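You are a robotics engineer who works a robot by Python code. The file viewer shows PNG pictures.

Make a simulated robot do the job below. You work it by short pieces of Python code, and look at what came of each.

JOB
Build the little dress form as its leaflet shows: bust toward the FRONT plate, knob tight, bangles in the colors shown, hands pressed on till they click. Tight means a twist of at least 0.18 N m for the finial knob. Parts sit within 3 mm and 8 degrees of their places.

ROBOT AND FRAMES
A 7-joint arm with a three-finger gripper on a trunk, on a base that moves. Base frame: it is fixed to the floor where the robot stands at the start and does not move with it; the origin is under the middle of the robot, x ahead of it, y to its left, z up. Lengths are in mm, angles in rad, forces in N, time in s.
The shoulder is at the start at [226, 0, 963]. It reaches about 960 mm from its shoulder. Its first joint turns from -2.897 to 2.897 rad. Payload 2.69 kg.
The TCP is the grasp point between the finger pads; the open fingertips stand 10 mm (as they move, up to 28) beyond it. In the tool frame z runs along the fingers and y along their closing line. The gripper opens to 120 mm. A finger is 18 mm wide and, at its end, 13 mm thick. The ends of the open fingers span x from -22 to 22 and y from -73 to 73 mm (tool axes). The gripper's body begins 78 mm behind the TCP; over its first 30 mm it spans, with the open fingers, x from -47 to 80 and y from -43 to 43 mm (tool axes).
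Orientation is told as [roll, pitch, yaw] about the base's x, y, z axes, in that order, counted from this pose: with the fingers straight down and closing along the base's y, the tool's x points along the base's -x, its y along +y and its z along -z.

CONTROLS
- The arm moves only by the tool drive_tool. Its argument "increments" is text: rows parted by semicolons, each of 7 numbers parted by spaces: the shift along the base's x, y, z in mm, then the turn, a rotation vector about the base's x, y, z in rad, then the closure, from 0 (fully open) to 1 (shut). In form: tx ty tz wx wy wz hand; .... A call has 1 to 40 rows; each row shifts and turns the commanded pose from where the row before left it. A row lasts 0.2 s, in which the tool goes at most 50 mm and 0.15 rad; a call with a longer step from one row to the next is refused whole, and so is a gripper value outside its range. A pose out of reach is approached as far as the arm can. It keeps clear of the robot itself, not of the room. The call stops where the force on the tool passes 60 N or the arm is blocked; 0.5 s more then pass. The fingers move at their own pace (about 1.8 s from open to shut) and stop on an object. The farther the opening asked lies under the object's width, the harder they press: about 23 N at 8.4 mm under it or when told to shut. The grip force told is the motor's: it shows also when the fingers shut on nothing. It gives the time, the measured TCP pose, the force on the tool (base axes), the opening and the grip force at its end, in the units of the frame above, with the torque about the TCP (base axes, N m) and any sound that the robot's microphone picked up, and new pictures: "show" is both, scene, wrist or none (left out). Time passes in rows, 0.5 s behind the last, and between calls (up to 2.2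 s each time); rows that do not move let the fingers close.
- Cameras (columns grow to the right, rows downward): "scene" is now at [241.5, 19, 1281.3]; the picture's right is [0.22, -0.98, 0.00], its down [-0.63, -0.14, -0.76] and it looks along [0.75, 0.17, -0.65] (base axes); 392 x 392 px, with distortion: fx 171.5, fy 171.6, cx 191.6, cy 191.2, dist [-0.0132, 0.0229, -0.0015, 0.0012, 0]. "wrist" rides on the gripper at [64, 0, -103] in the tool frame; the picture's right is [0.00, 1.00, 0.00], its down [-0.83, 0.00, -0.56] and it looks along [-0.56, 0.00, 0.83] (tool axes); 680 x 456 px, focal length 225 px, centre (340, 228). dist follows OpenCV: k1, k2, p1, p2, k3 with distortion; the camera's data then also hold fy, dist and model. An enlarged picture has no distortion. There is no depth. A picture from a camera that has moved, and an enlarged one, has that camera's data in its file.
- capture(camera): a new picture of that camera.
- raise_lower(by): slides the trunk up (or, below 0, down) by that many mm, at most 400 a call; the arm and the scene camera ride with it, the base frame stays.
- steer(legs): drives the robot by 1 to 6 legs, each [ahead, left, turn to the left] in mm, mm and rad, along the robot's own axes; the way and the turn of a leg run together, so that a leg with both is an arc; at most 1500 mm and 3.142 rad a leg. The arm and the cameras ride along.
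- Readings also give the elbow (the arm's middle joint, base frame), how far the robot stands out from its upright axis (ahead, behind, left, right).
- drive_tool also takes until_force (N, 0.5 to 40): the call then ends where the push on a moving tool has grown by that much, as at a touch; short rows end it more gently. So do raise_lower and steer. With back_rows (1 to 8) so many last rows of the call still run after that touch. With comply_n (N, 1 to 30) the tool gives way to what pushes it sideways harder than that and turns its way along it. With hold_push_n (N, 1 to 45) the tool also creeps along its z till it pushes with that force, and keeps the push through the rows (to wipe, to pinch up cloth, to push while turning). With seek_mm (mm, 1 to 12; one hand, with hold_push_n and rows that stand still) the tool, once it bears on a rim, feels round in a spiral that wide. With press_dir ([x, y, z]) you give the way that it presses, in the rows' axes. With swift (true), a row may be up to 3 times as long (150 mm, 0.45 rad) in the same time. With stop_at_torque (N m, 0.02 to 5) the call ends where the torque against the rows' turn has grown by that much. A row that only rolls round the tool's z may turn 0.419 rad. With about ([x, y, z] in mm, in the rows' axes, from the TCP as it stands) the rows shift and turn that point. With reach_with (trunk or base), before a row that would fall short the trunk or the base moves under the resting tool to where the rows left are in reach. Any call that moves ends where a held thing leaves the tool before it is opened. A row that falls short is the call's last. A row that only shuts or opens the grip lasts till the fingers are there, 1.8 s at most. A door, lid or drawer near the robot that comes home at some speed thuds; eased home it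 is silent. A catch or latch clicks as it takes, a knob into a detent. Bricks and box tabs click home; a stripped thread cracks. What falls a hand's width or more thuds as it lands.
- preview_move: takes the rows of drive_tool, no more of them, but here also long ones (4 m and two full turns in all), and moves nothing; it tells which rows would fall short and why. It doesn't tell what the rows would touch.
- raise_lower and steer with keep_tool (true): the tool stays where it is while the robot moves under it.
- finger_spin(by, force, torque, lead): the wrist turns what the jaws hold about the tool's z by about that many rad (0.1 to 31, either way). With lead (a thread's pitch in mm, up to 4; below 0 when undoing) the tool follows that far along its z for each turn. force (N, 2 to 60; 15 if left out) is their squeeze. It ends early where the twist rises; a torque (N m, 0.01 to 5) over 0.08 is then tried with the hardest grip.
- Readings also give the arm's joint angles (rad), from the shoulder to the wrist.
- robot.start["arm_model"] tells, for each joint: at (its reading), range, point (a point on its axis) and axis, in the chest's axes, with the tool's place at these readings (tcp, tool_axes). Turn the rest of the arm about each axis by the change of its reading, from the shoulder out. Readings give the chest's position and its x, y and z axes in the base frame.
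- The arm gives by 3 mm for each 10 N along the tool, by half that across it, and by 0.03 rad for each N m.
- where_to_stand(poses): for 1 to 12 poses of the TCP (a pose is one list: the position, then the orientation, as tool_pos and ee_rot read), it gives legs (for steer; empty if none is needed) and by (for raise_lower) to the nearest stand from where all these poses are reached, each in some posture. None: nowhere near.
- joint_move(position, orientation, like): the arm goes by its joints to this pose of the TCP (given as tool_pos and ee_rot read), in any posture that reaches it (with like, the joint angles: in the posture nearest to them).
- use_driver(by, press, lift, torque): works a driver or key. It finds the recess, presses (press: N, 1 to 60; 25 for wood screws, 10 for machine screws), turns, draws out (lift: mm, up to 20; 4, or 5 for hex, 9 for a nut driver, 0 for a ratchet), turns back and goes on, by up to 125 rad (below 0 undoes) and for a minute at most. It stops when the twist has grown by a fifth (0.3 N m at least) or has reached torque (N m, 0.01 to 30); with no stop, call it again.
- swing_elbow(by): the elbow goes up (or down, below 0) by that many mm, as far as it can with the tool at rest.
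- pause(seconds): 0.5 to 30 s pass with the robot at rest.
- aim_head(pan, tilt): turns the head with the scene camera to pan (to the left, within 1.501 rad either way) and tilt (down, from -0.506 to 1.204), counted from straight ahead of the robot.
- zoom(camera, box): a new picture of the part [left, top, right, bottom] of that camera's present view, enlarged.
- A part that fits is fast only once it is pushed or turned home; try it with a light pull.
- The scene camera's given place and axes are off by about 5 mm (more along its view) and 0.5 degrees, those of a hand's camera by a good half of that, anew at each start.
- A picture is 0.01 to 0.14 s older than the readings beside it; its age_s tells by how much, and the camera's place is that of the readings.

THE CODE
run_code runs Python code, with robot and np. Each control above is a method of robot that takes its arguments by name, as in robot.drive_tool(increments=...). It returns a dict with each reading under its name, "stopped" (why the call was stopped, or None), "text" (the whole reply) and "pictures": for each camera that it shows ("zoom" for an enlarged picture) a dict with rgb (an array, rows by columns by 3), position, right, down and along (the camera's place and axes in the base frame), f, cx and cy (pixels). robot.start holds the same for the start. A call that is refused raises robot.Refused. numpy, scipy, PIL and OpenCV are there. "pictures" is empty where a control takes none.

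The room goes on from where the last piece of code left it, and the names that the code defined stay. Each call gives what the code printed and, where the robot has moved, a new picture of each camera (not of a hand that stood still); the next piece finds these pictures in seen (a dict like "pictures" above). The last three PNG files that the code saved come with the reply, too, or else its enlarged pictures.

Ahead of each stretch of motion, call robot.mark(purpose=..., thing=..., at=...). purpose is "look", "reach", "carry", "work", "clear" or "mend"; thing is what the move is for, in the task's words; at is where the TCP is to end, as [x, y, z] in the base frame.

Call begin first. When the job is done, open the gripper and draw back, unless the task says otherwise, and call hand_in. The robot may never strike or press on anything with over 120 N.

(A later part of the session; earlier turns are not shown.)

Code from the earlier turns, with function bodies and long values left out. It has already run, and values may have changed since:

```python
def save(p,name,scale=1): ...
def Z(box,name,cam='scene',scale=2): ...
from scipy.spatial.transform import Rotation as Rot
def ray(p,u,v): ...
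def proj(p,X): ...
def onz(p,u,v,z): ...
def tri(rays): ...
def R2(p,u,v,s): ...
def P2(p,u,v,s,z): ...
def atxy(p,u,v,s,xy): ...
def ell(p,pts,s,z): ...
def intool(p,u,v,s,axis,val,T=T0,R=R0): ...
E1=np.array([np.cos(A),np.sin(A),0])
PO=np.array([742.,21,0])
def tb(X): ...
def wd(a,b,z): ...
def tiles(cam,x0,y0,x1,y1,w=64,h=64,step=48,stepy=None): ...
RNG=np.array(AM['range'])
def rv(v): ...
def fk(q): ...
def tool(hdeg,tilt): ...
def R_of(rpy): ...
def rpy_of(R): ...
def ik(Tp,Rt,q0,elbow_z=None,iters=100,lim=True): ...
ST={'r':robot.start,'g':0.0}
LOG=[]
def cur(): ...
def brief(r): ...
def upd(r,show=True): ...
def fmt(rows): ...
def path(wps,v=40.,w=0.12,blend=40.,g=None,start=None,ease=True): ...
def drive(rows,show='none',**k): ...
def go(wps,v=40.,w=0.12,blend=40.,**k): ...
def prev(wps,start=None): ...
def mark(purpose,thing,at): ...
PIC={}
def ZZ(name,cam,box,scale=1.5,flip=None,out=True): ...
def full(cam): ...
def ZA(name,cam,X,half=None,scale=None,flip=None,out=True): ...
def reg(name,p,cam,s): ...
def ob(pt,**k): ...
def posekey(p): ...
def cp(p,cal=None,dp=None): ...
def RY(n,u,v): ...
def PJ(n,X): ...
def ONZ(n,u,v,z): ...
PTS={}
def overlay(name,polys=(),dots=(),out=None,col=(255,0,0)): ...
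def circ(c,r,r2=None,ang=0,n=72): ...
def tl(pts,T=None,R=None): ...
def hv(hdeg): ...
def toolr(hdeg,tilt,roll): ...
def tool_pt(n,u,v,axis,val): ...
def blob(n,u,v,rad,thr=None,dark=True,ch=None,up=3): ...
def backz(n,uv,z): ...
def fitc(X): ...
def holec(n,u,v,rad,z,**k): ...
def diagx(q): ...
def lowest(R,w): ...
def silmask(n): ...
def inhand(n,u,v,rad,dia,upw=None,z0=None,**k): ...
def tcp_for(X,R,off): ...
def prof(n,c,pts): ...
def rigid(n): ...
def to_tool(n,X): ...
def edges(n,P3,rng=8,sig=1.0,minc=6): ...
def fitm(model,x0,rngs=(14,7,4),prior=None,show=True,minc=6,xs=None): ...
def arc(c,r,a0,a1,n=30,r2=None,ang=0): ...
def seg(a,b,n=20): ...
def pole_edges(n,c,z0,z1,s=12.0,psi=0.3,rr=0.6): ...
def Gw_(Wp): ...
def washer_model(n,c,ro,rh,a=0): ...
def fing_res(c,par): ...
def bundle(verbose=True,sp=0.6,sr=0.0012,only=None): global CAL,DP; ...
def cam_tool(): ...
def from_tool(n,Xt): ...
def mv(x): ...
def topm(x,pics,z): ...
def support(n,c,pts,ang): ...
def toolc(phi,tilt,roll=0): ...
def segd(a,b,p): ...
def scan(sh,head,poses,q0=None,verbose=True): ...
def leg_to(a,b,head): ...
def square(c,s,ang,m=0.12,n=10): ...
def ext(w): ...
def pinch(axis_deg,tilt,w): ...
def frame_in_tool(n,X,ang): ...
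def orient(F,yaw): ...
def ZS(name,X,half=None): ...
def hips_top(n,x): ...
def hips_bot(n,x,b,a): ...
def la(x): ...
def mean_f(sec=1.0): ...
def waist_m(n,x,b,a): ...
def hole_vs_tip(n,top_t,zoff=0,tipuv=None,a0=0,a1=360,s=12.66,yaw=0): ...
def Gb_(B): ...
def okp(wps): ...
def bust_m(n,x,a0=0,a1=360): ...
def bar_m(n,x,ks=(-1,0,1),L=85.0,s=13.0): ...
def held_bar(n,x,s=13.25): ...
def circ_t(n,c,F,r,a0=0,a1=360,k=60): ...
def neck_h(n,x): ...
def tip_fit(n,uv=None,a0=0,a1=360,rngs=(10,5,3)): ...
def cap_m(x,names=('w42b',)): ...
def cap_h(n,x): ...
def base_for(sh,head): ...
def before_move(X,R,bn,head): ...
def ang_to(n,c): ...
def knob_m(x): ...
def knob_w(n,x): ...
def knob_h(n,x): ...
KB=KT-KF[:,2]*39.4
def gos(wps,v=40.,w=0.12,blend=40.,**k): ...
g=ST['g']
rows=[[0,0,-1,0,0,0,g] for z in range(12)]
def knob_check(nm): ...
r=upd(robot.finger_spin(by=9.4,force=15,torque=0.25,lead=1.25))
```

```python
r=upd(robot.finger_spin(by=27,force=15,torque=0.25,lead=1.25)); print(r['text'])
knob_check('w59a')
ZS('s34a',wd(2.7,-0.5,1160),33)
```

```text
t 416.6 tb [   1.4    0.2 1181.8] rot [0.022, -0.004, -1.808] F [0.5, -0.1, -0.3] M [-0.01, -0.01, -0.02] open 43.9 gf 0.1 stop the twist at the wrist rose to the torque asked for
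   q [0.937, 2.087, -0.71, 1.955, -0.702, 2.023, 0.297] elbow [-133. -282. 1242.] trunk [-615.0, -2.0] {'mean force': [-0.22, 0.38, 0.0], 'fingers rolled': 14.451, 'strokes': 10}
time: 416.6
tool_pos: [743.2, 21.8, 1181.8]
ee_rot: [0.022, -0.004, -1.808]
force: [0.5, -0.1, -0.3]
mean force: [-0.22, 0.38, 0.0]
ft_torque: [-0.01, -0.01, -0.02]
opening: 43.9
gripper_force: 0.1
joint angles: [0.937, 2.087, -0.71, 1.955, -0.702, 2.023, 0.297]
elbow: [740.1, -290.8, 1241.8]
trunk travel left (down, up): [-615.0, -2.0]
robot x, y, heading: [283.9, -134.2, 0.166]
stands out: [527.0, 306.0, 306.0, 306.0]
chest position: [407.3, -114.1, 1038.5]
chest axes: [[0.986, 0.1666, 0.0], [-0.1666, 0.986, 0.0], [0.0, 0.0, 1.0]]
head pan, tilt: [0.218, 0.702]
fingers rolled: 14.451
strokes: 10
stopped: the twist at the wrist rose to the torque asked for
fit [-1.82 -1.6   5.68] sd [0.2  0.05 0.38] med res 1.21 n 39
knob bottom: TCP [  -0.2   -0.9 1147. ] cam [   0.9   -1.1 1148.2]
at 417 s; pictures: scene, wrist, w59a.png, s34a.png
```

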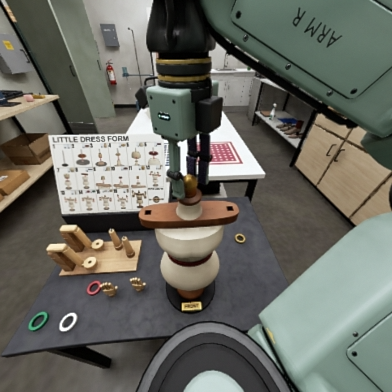

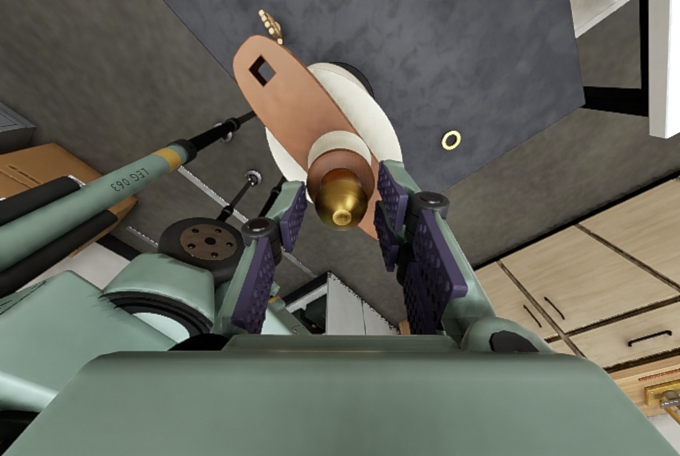

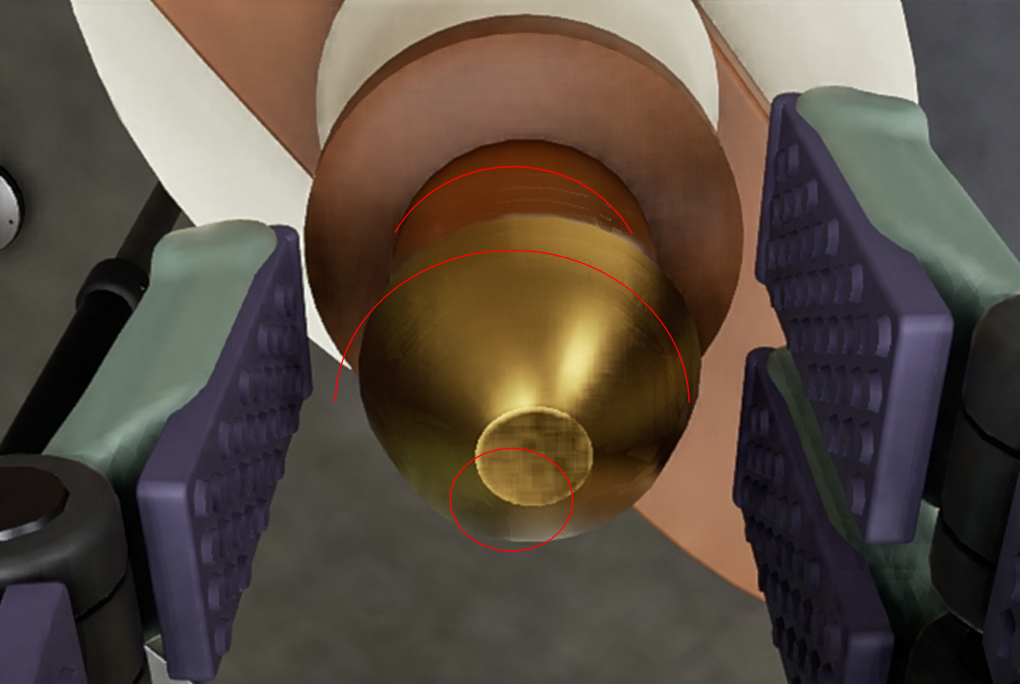

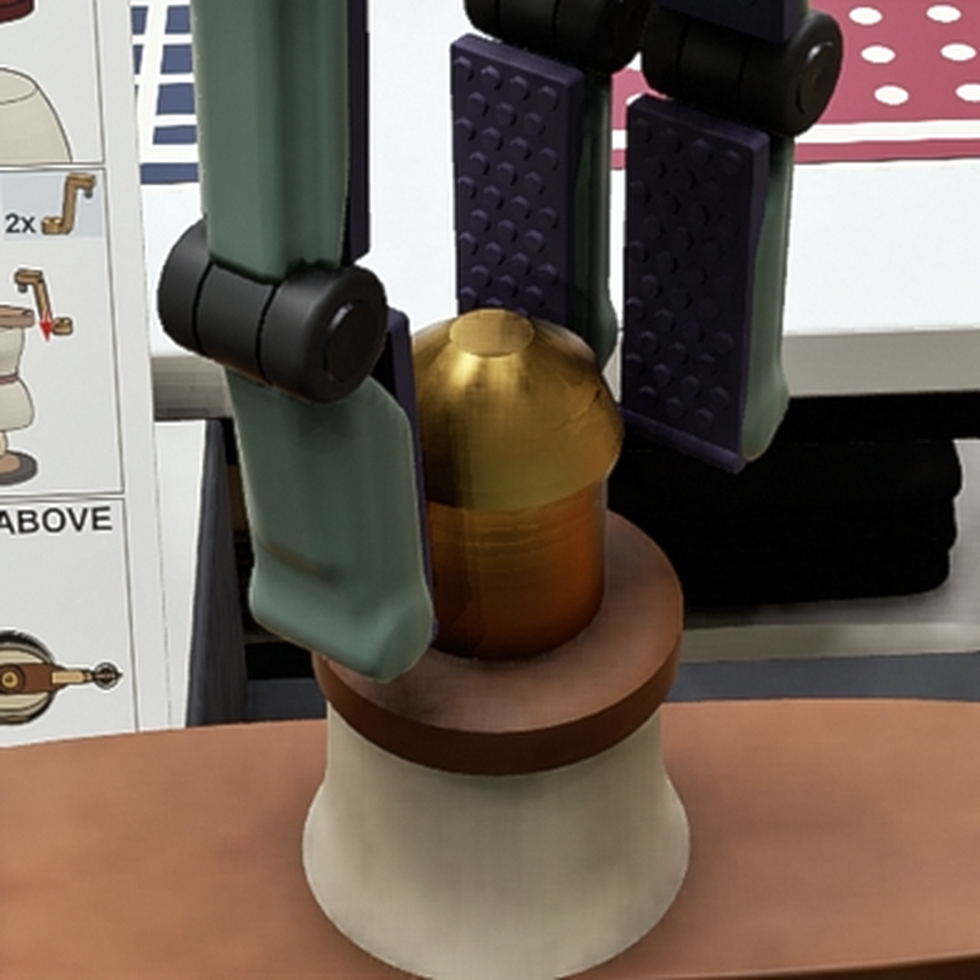

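```python
n='w59a'
x=fitm(lambda x:knob_h(n,[x[0],x[1],x[2],0,0]),[-0.5,0,11],rngs=(30,15,8,4),minc=3,show=False)
print('knob bottom',tb(from_tool(n,KB+x)).round(1),tb(cur()[0]+cur()[1]@(KB+x)).round(1))
n='s34a'
xs1=fitm(lambda x:[(n,arc(wd(x[0],x[1],x[2]-2.05),24,170,320,60)),(n,arc(wd(x[0],x[1],x[2]-9.2),24,120,240,30))],[2.7,-0.55,1141.3],rngs=(14,6,3),show=False,prior=lambda x:[(x[0]-2.7)/0.01])
xs2=fitm(lambda x:[(n,circ(wd(x[0],x[1],x[2]+39.4),5.02,n=40)),(n,arc(wd(x[0],x[1],x[2]),13.95,170,265,30))],[2.7,-0.6,1141],rngs=(14,6,3),show=False,minc=3,prior=lambda x:[(x[0]-2.7)/0.01])
print('gap',xs2[2]-xs1[2])
ZS('s35a',wd(2.7,-0.5,1094),65)
xr=fitm(lambda x:bar_m('s35a',x,ks=(-1,1),s=13.25),[2.7,-0.55,1094.9,90.5],rngs=(12,6,3))
ZS('s35b',wd(110,340,790),60)
ZS('s35c',wd(-30,300,750),70)
```

```text
fit [-0.78  0.18 10.94] sd [0.09 0.03 0.17] med res 0.92 n 94
knob bottom [   3.1   -1.5 1143. ] [   1.9   -1.2 1141.7]
fit [   2.7    -1.12 1141.59] sd [0.01 0.03 0.03] med res 0.49 n 88
fit [   2.7    -0.96 1142.19] sd [0.01 0.03 0.04] med res 0.52 n 64
gap 0.6020477187635151
fit [   2.55   -1.17 1095.47   90.4 ] sd [0.18 0.05 0.15 0.08] med res 0.42 n 80
at 417 s; pictures: s35a.png, s35b.png, s35c.png
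```

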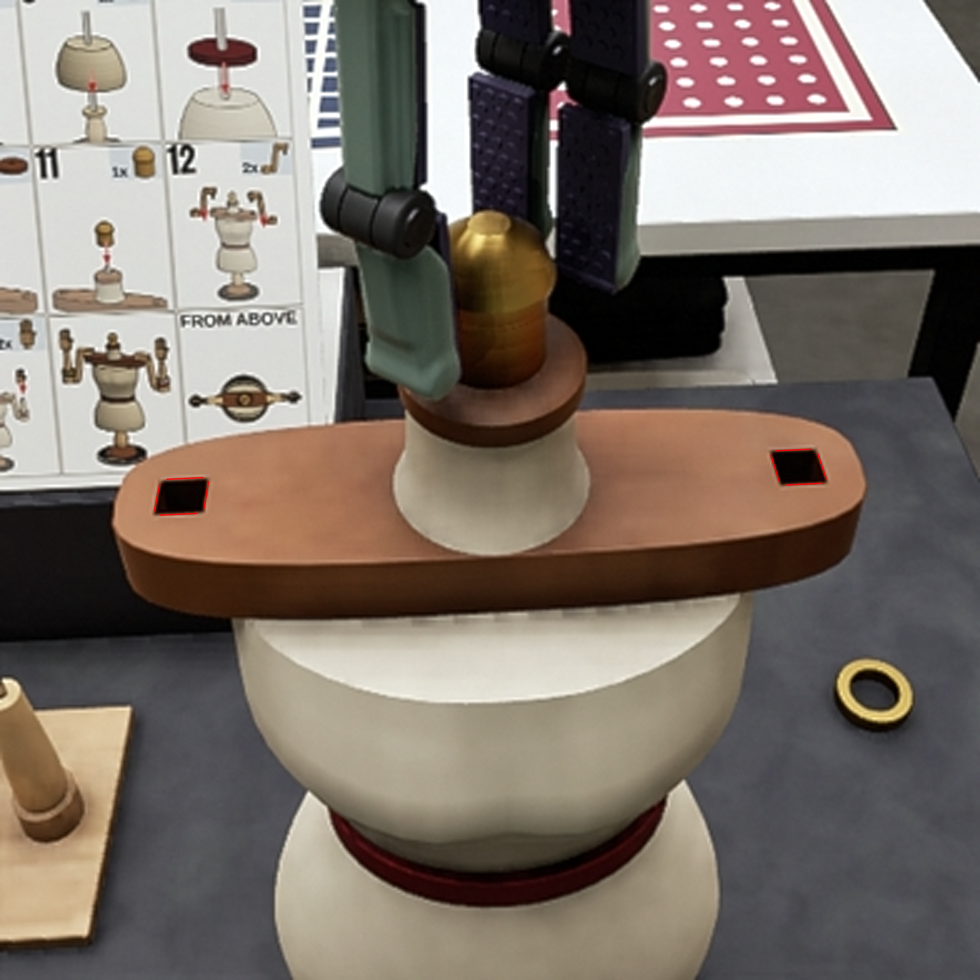

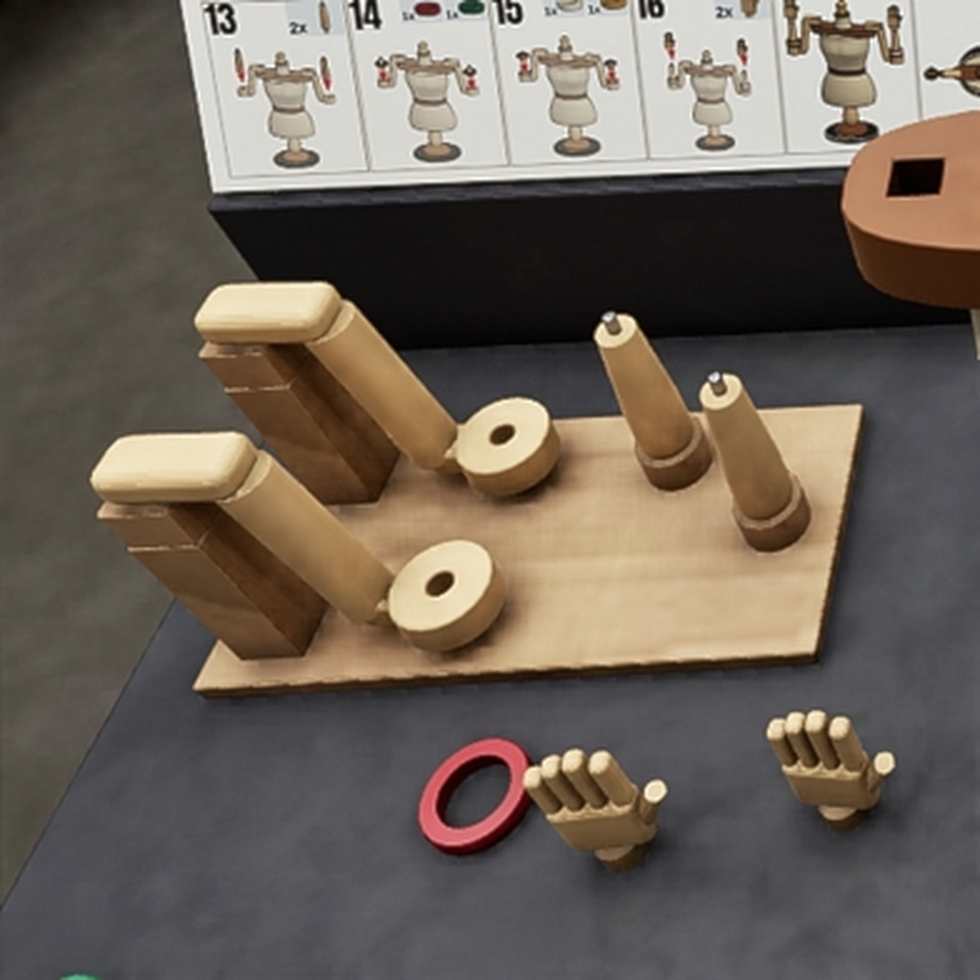

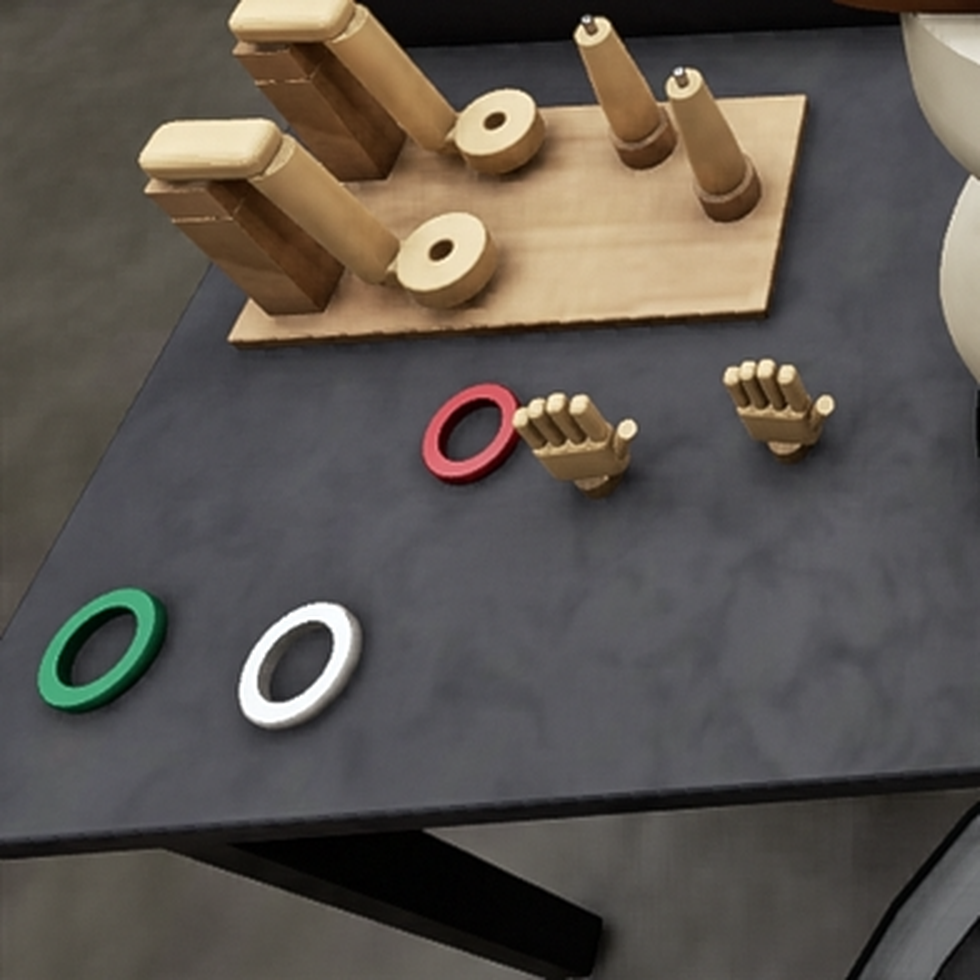

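```python
ZS('s36a',wd(120,410,815),33)
ZS('s36b',wd(140,255,800),33)
ZS('s36c',wd(-5,215,765),33)
```

```text
at 417 s; pictures: s36a.png, s36b.png, s36c.png
```

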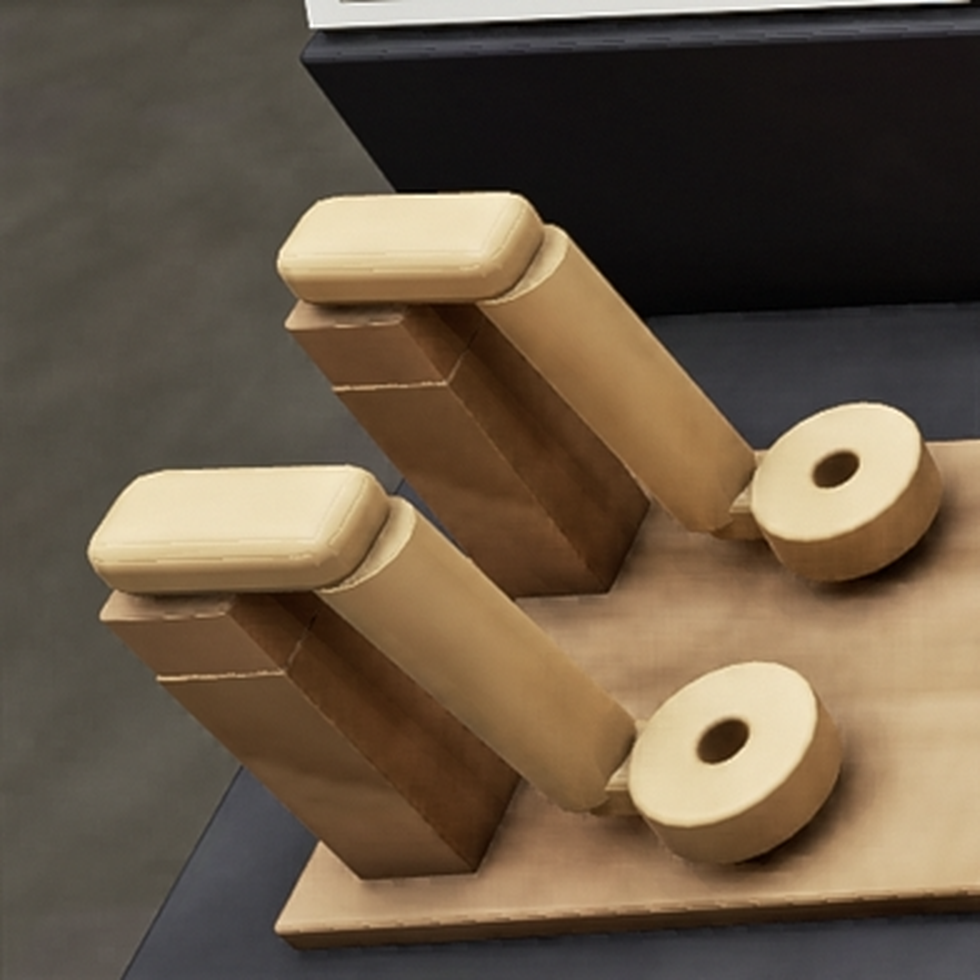

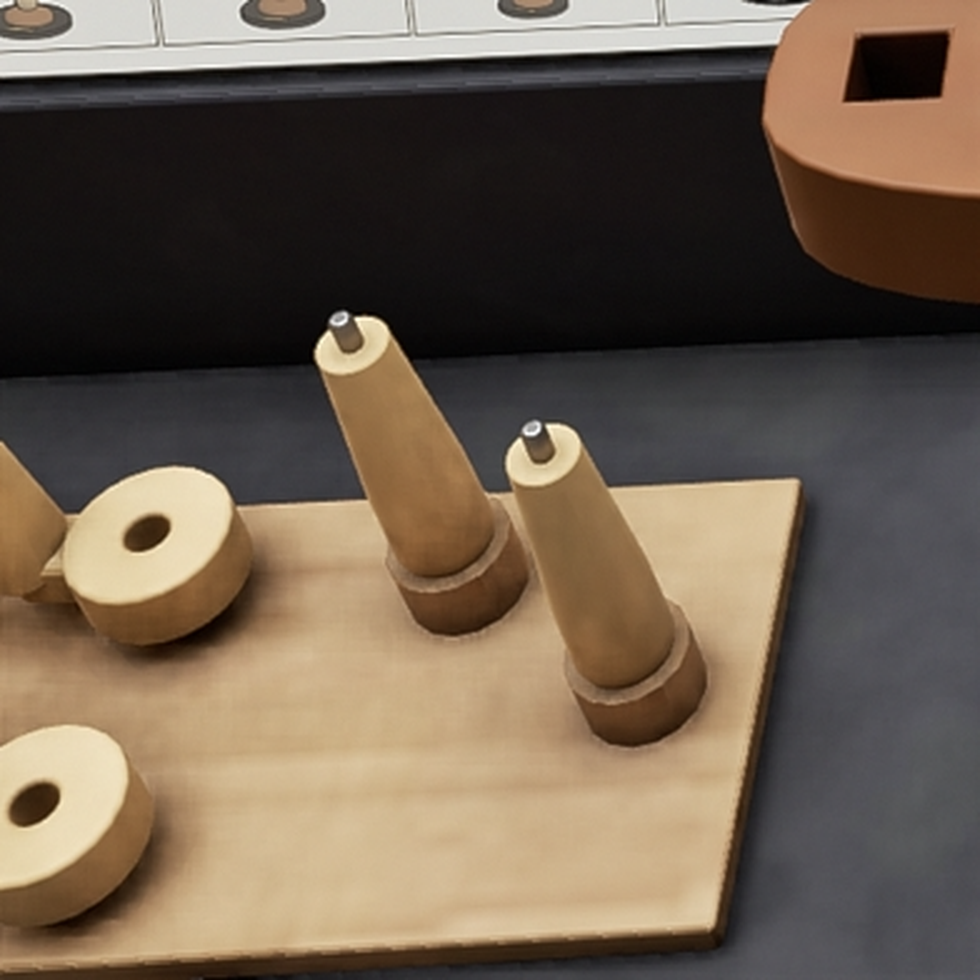

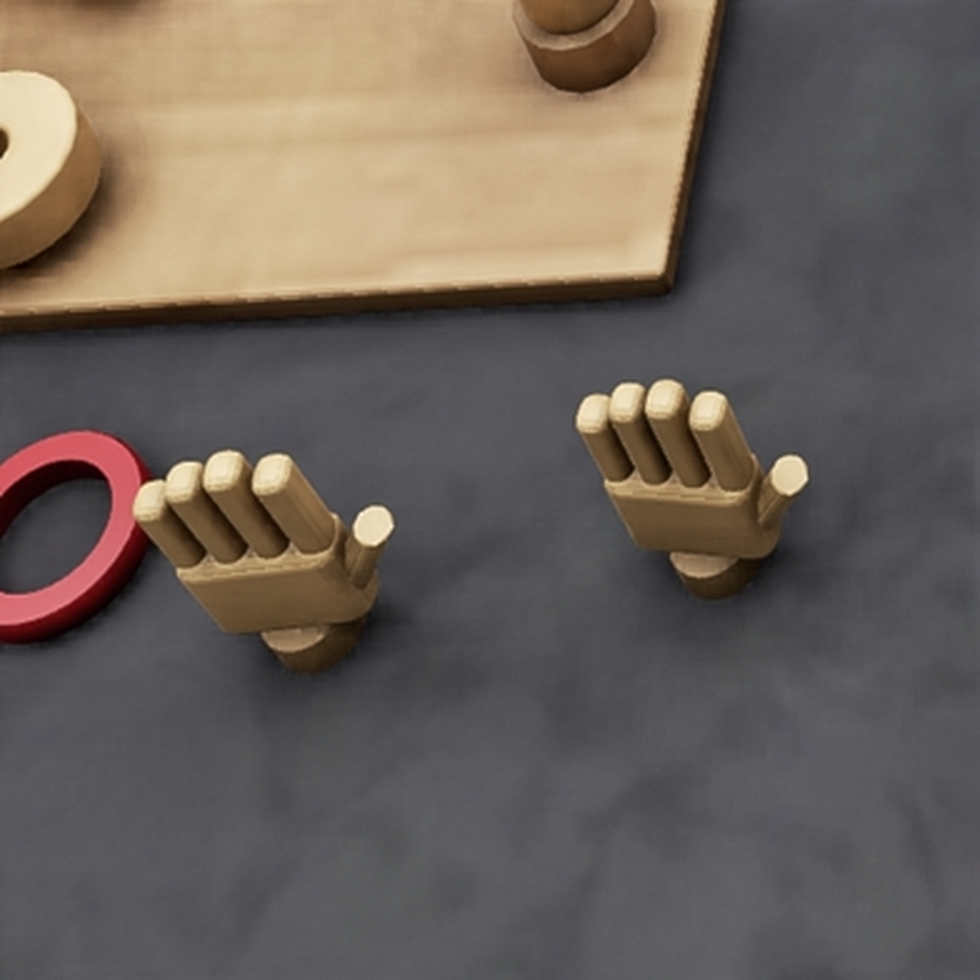

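```python
for n in ('w9a','w9b','s26c','s36a'): print(n,tb(cp(n)['position']).round(0))
print([k for k in PIC if k.startswith('w9') or k.startswith('w8') or k.startswith('sh')], list(PTS.keys()))
overlay('w9a'); overlay('w9b')
```

```text
w9a [-168.  431.  871.]
w9b [-168.  431.  871.]
s26c [-232. -126. 1332.]
s36a [-244.    8. 1354.]
['sh', 'w8a', 'w9a', 'w9b', 'w9c', 'w9d', 'w9e'] ['dome', 'barN', 'barM', 'barF', 'knob', 'gold', 'cap', 'neck', 'hips', 'bust', 'pl1', 'pl2', 'pl3', 'pl4', 'washer', 'rackBR', 'el1', 'el2', 'tabBR', 'waist', 'tip', 'sh', 'foot', 'pinA', 'pinB', 'mat1', 'mat3', 'vase', 'h2tip', 'h1tip', 'boxBR', 'rackFL', 'rackFR']
at 417 s; pictures: w9a.png, w9b.png
```

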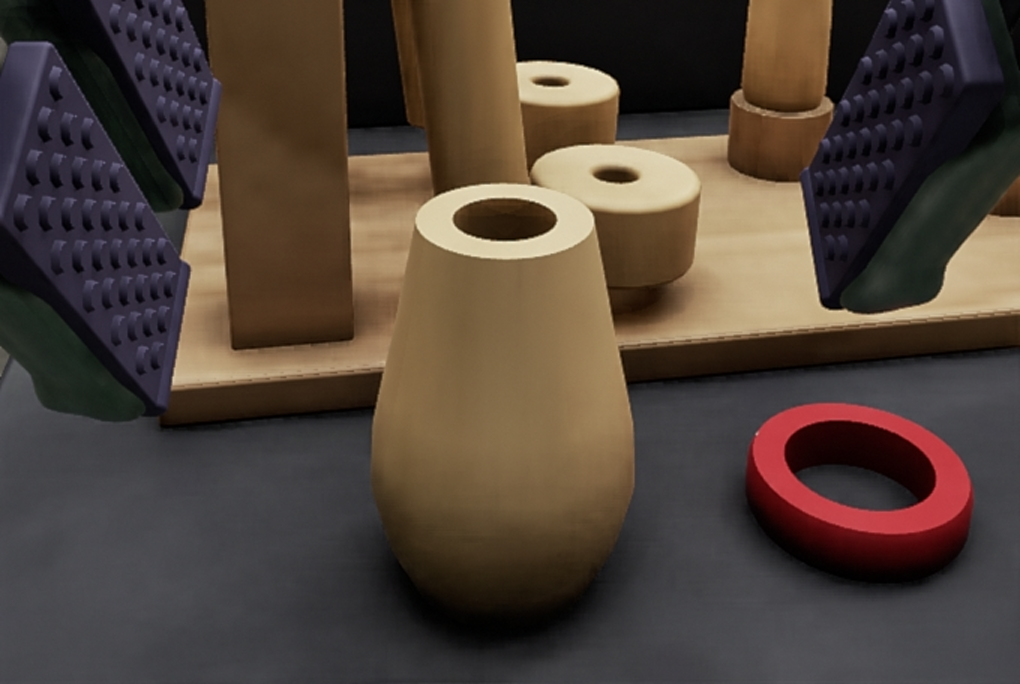

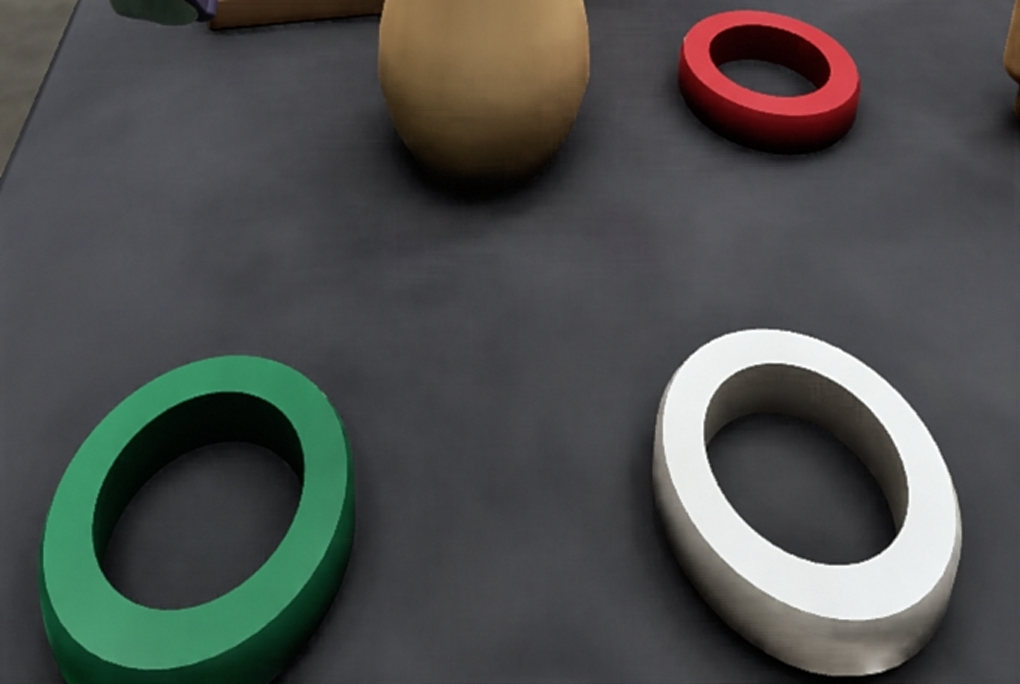

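```python
def tri(**k):
    Am=np.zeros((3,3)); bv=np.zeros(3); L=[]
    for n,uv in k.items():
        o=cp(n)['position']; d=ONZ(n,*uv,o[2]-100)-o; d/=np.linalg.norm(d); P=np.eye(3)-np.outer(d,d); Am+=P; bv+=P@o; L.append((o,P))
    X=np.linalg.solve(Am,bv); return tb(X).round(1),[round(float(np.linalg.norm(P@(X-o))),1) for o,P in L]
print('post1 foot FL',tb(ONZ('w9a',231,349,731)).round(1),tb(ONZ('s36a',361,878,731)).round(1))
print('post1 foot FR',tri(w9a=(353,339),s36a=(474,873),s26c=(228,612)))
def onE1(n,u,v,a):
    o=cp(n)['position']; d=ONZ(n,u,v,o[2]-100)-o; t=(a-tb(o)[0])/(d@E1); return tb(o+d*t).round(1)
for nm,uv in dict(postTL=(100,616),postTR=(225,613),seamL=(158,680),seamR=(286,675),blockFL=(92,552),blockFR=(330,550)).items(): print(nm,onE1('s36a',*uv,72.5))
print('post2 foot FR',tri(s36a=(609,594),s26c=(404,458)))
for nm,uv in dict(postTL=(285,327),postTR=(403,323),seamL=(333,390),seamR=(447,385)).items(): print(nm,onE1('s36a',*uv,148))
print('el1',tri(w9a=(617,175),s36a=(723,741),s26c=(396,591)),'el2',tri(w9a=(550,81),s36a=(836,469),s26c=(565,432)))
print('pinA',tri(s36b=(340,319),s26c=(714,305)),'pinB',tri(s36b=(533,429),s26c=(795,446)))
print('block1 top centre',tri(s36a=(238,505),s26c=(133,253)),'block2',tri(s36a=(410,226),s26c=(332,112)))
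overlay('w9c');overlay('w9d');overlay('w9e')
```

```text
post1 foot FL [ 73.2 451.2 731. ] [ 71.9 451.  731. ]
post1 foot FR (array([ 71.2, 423.5, 732.5]), [0.4, 0.5, 1.0])
postTL [ 72.5 450.7 850.6]
postTR [ 72.5 425.3 849.3]
seamL [ 72.5 452.1 824.1]
seamR [ 72.5 424.9 823.4]
blockFL [ 72.5 439.7 874.7]
blockFR [ 72.5 393.1 871. ]
post2 foot FR (array([144.4, 420.3, 735.8]), [0.8, 0.8])
postTL [148.  451.5 849.5]
postTR [148.  424.5 848.9]
seamL [148.  452.3 824.1]
seamR [148.  425.3 823.9]
el1 (array([ 84.7, 357.5, 763.6]), [0.2, 0.3, 0.5]) el2 (array([159.8, 357.7, 763.6]), [0.3, 0.5, 0.3])
pinA (array([158.4, 280.3, 850.8]), [0.1, 0.1]) pinB (array([122.2, 224.5, 852.4]), [0.1, 0.1])
block1 top centre (array([ 81.1, 413.5, 876.8]), [0.3, 0.3]) block2 (array([158. , 417.3, 872. ]), [0.2, 0.2])
at 417 s; pictures: w9c.png, w9d.png, w9e.png
```

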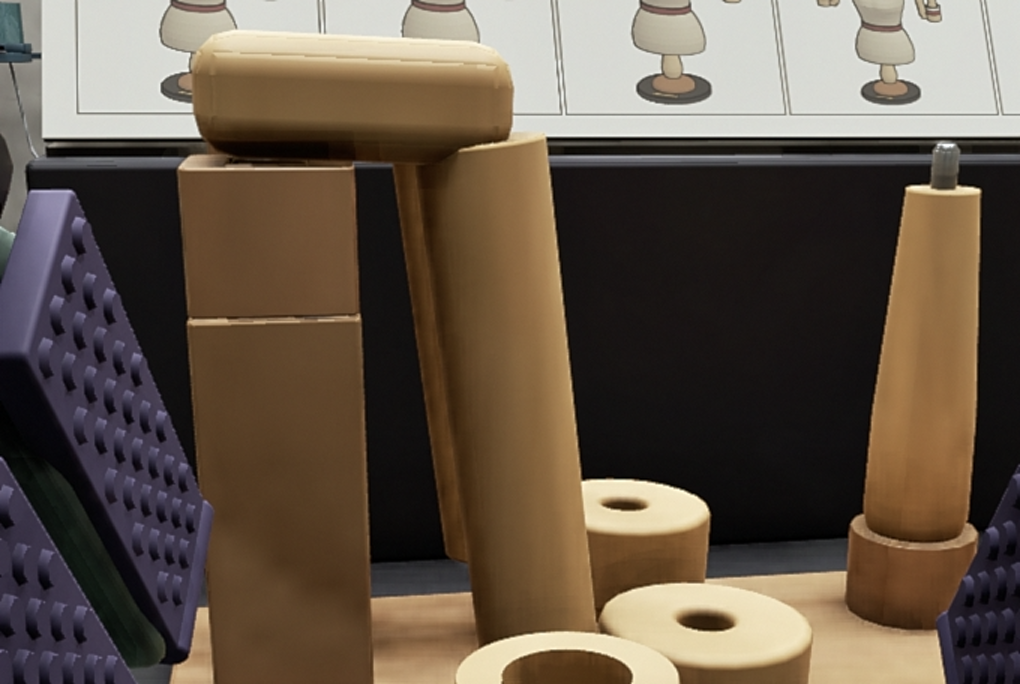

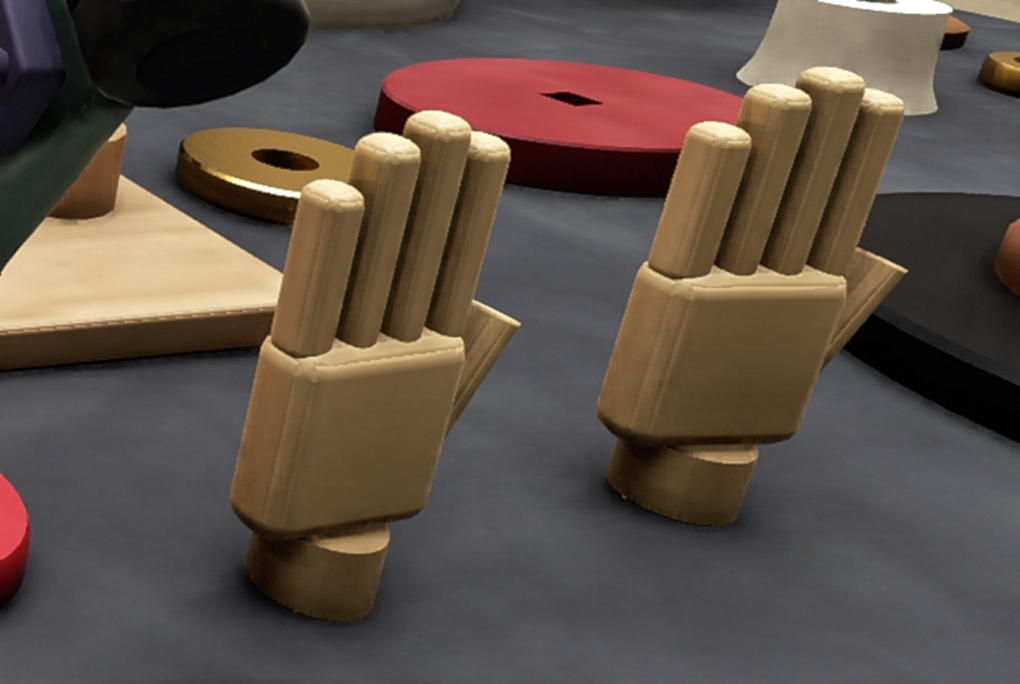

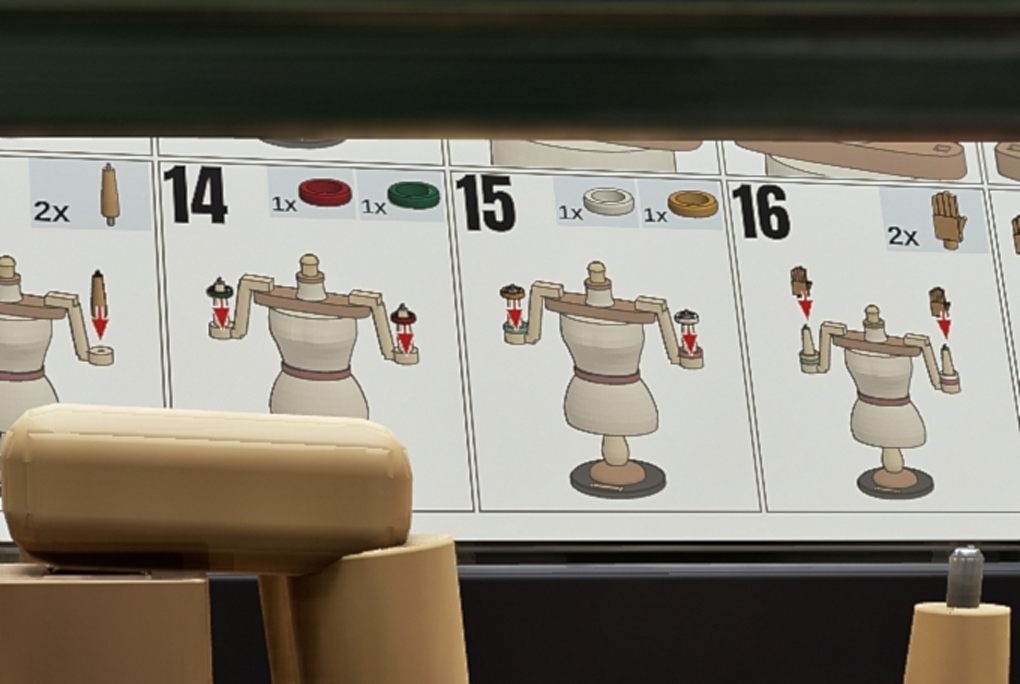

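```python
print(RNG.T)
q=np.array(ST['r']['joint angles']); p,RR,pts,ax=fk(q); print(pts.round(0),p.round(0)); print(np.linalg.norm(np.diff(pts,axis=0),axis=1).round(0)); print(ax.round(2))
ch=np.array(ST['r']['chest position']); Cx=np.array(ST['r']['chest axes']).T
print('elbow model',tb(ch+Cx@pts[3]),'reading',tb(ST['r']['elbow']))
p_=dict(full('scene')); p_['cam']='scene'; p_['s']=2.5; p_['flip']=1; PIC['sf']=p_
W=pts@Cx.T+ch
overlay('sf',dots=list(W))
```

```text
[[-2.862 -1.152 -2.566  0.035 -2.862 -2.007 -3.002]
 [ 2.862  2.164  2.566  2.566  2.862  2.007  3.002]]
[[ 100.    0.  100.]
 [ 100.    0.    0.]
 [ 156.  -76.   53.]
 [ 296. -228.  201.]
 [ 327. -138.  275.]
 [ 349.   82.  379.]
 [ 350.   81.  309.]] [354.  79. 144.]
[100. 108. 254. 121. 245.  70.]
[[ 0.    0.   -1.  ]
 [-0.81 -0.59  0.  ]
 [ 0.52 -0.7   0.49]
 [-0.8  -0.19  0.57]
 [ 0.09  0.9   0.43]
 [-0.99  0.11 -0.02]
 [ 0.02 -0.01 -1.  ]]
elbow model [-135.525 -279.495 1239.474] reading [-133.494 -281.784 1241.8  ]
at 417 s; pictures: sf.png
```

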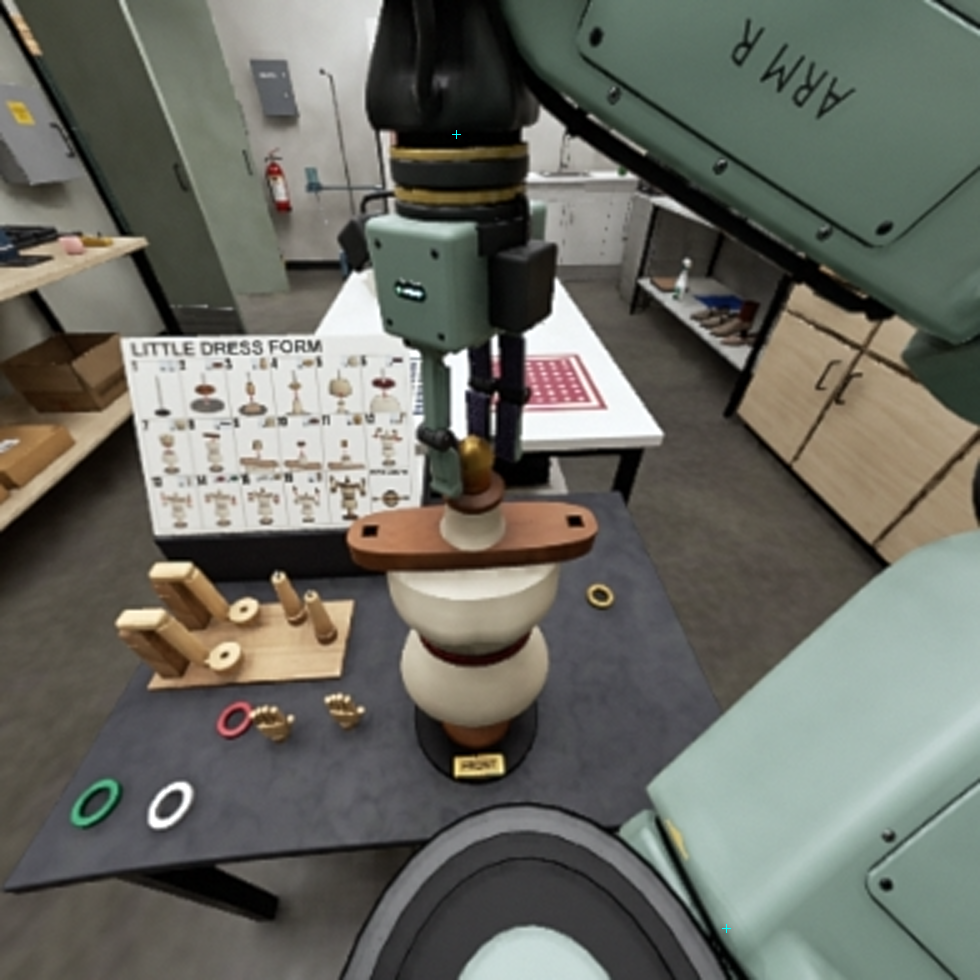

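```python
def jac(q):
    p,R,pts,ax=fk(q); J=np.vstack([np.cross(ax,p-pts).T,ax.T]); return p,R,pts,J
def follow(q,Tp,Rt,Wt=None,n=None,k0=0.0,qn=None):
    "least-norm tracking in the chest's axes to (Tp,Rt) along a straight line"
    q=np.array(q,float); p0,R0,_,_=jac(q); dv=Rot.from_matrix(Rt@R0.T).as_rotvec()
    n=n or int(max(np.linalg.norm(Tp-p0)/12,np.linalg.norm(dv)/0.04,2)); Q=[]
    Wt=np.ones(7) if Wt is None else Wt
    for i in list(range(1,n+1))+[n,n]:
        pt=p0+(Tp-p0)*i/n; Rr=rv(dv*i/n)@R0
        p,R,pts,J=jac(q); e=np.r_[(pt-p)/300,Rot.from_matrix(Rr@R.T).as_rotvec()]; J=J.copy(); J[:3]/=300
        w=Wt.copy(); dq=np.zeros(7)
        for it in range(3):
            Jw=J*w; d=w*(Jw.T@np.linalg.solve(Jw@Jw.T+1e-5*np.eye(6),e-J@dq))
            bad=((q+dq+d>RNG[:,1])|(q+dq+d<RNG[:,0]))&(w>0)
            if not bad.any(): break
            dq[bad]=np.clip(q+dq+d,RNG[:,0],RNG[:,1])[bad]-q[bad]; w[bad]=0
        q=np.clip(q+dq+d,RNG[:,0],RNG[:,1]); Q.append(q.copy())
    return q,Q
L_=[l for l in LOG if 'joint angles' in l]
for a,b in list(zip(L_[:-1],L_[1:])):
    qa,qb=np.array(a['joint angles']),np.array(b['joint angles'])
    if np.abs(qa-qb)[:6].max()<0.3: continue
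    pb,Rb,ptb,_=jac(qb); qe,_=follow(qa,pb,Rb)
    print(b['time'],'dq2 real %.2f'%(qb[1]-qa[1]),'q2',qa[1],qb[1],round(qe[1],2),'elbow z real',ptb[3][2].round(),'model',fk(qe)[2][3][2].round(),'err',np.linalg.norm(ptb[3]-fk(qe)[2][3]).round())
```

```text
4.0 dq2 real -0.16 q2 1.7 1.539 1.53 elbow z real -9.0 model -12.0 err 4.0
18.6 dq2 real 0.42 q2 1.546 1.962 2.01 elbow z real 155.0 model 169.0 err 18.0
49.9 dq2 real 0.19 q2 1.916 2.108 2.16 elbow z real 196.0 model 212.0 err 21.0
60.1 dq2 real -0.23 q2 2.0 1.772 1.75 elbow z real 98.0 model 92.0 err 9.0
82.9 dq2 real 0.23 q2 1.716 1.943 1.97 elbow z real 147.0 model 155.0 err 10.0
94.6 dq2 real -0.02 q2 1.892 1.873 1.87 elbow z real 130.0 model 130.0 err 1.0
119.8 dq2 real -0.10 q2 1.799 1.695 1.67 elbow z real 62.0 model 54.0 err 10.0
126.8 dq2 real -0.09 q2 1.695 1.602 1.61 elbow z real 23.0 model 25.0 err 3.0
138.8 dq2 real 0.38 q2 1.52 1.904 1.91 elbow z real 144.0 model 145.0 err 1.0
170.5 dq2 real -0.12 q2 1.824 1.702 1.7 elbow z real 63.0 model 64.0 err 1.0
182.7 dq2 real 0.37 q2 1.494 1.861 1.86 elbow z real 129.0 model 129.0 err 1.0
204.7 dq2 real 0.11 q2 1.714 1.829 1.84 elbow z real 106.0 model 106.0 err 5.0
207.5 dq2 real -0.12 q2 1.829 1.71 1.69 elbow z real 65.0 model 59.0 err 7.0
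221.1 dq2 real 0.34 q2 1.613 1.958 2.01 elbow z real 164.0 model 179.0 err 30.0
242.1 dq2 real 0.03 q2 1.862 1.892 1.98 elbow z real 129.0 model 157.0 err 33.0
250.7 dq2 real 0.24 q2 1.826 2.065 2.13 elbow z real 195.0 model 214.0 err 35.0
264.9 dq2 real -0.43 q2 1.995 1.564 1.47 elbow z real 4.0 model -27.0 err 33.0
272.1 dq2 real 0.60 q2 1.484 2.084 2.12 elbow z real 201.0 model 211.0 err 20.0
283.3 dq2 real -0.39 q2 2.021 1.63 1.51 elbow z real 22.0 model -19.0 err 41.0
290.4 dq2 real 0.59 q2 1.574 2.161 2.16 elbow z real 222.0 model 223.0 err 2.0
298.6 dq2 real -0.45 q2 2.145 1.695 1.37 elbow z real 50.0 model -62.0 err 115.0
309.4 dq2 real 0.58 q2 1.585 2.161 2.16 elbow z real 222.0 model 223.0 err 2.0
at 417 s; pictures: none, as the robot has not moved
```

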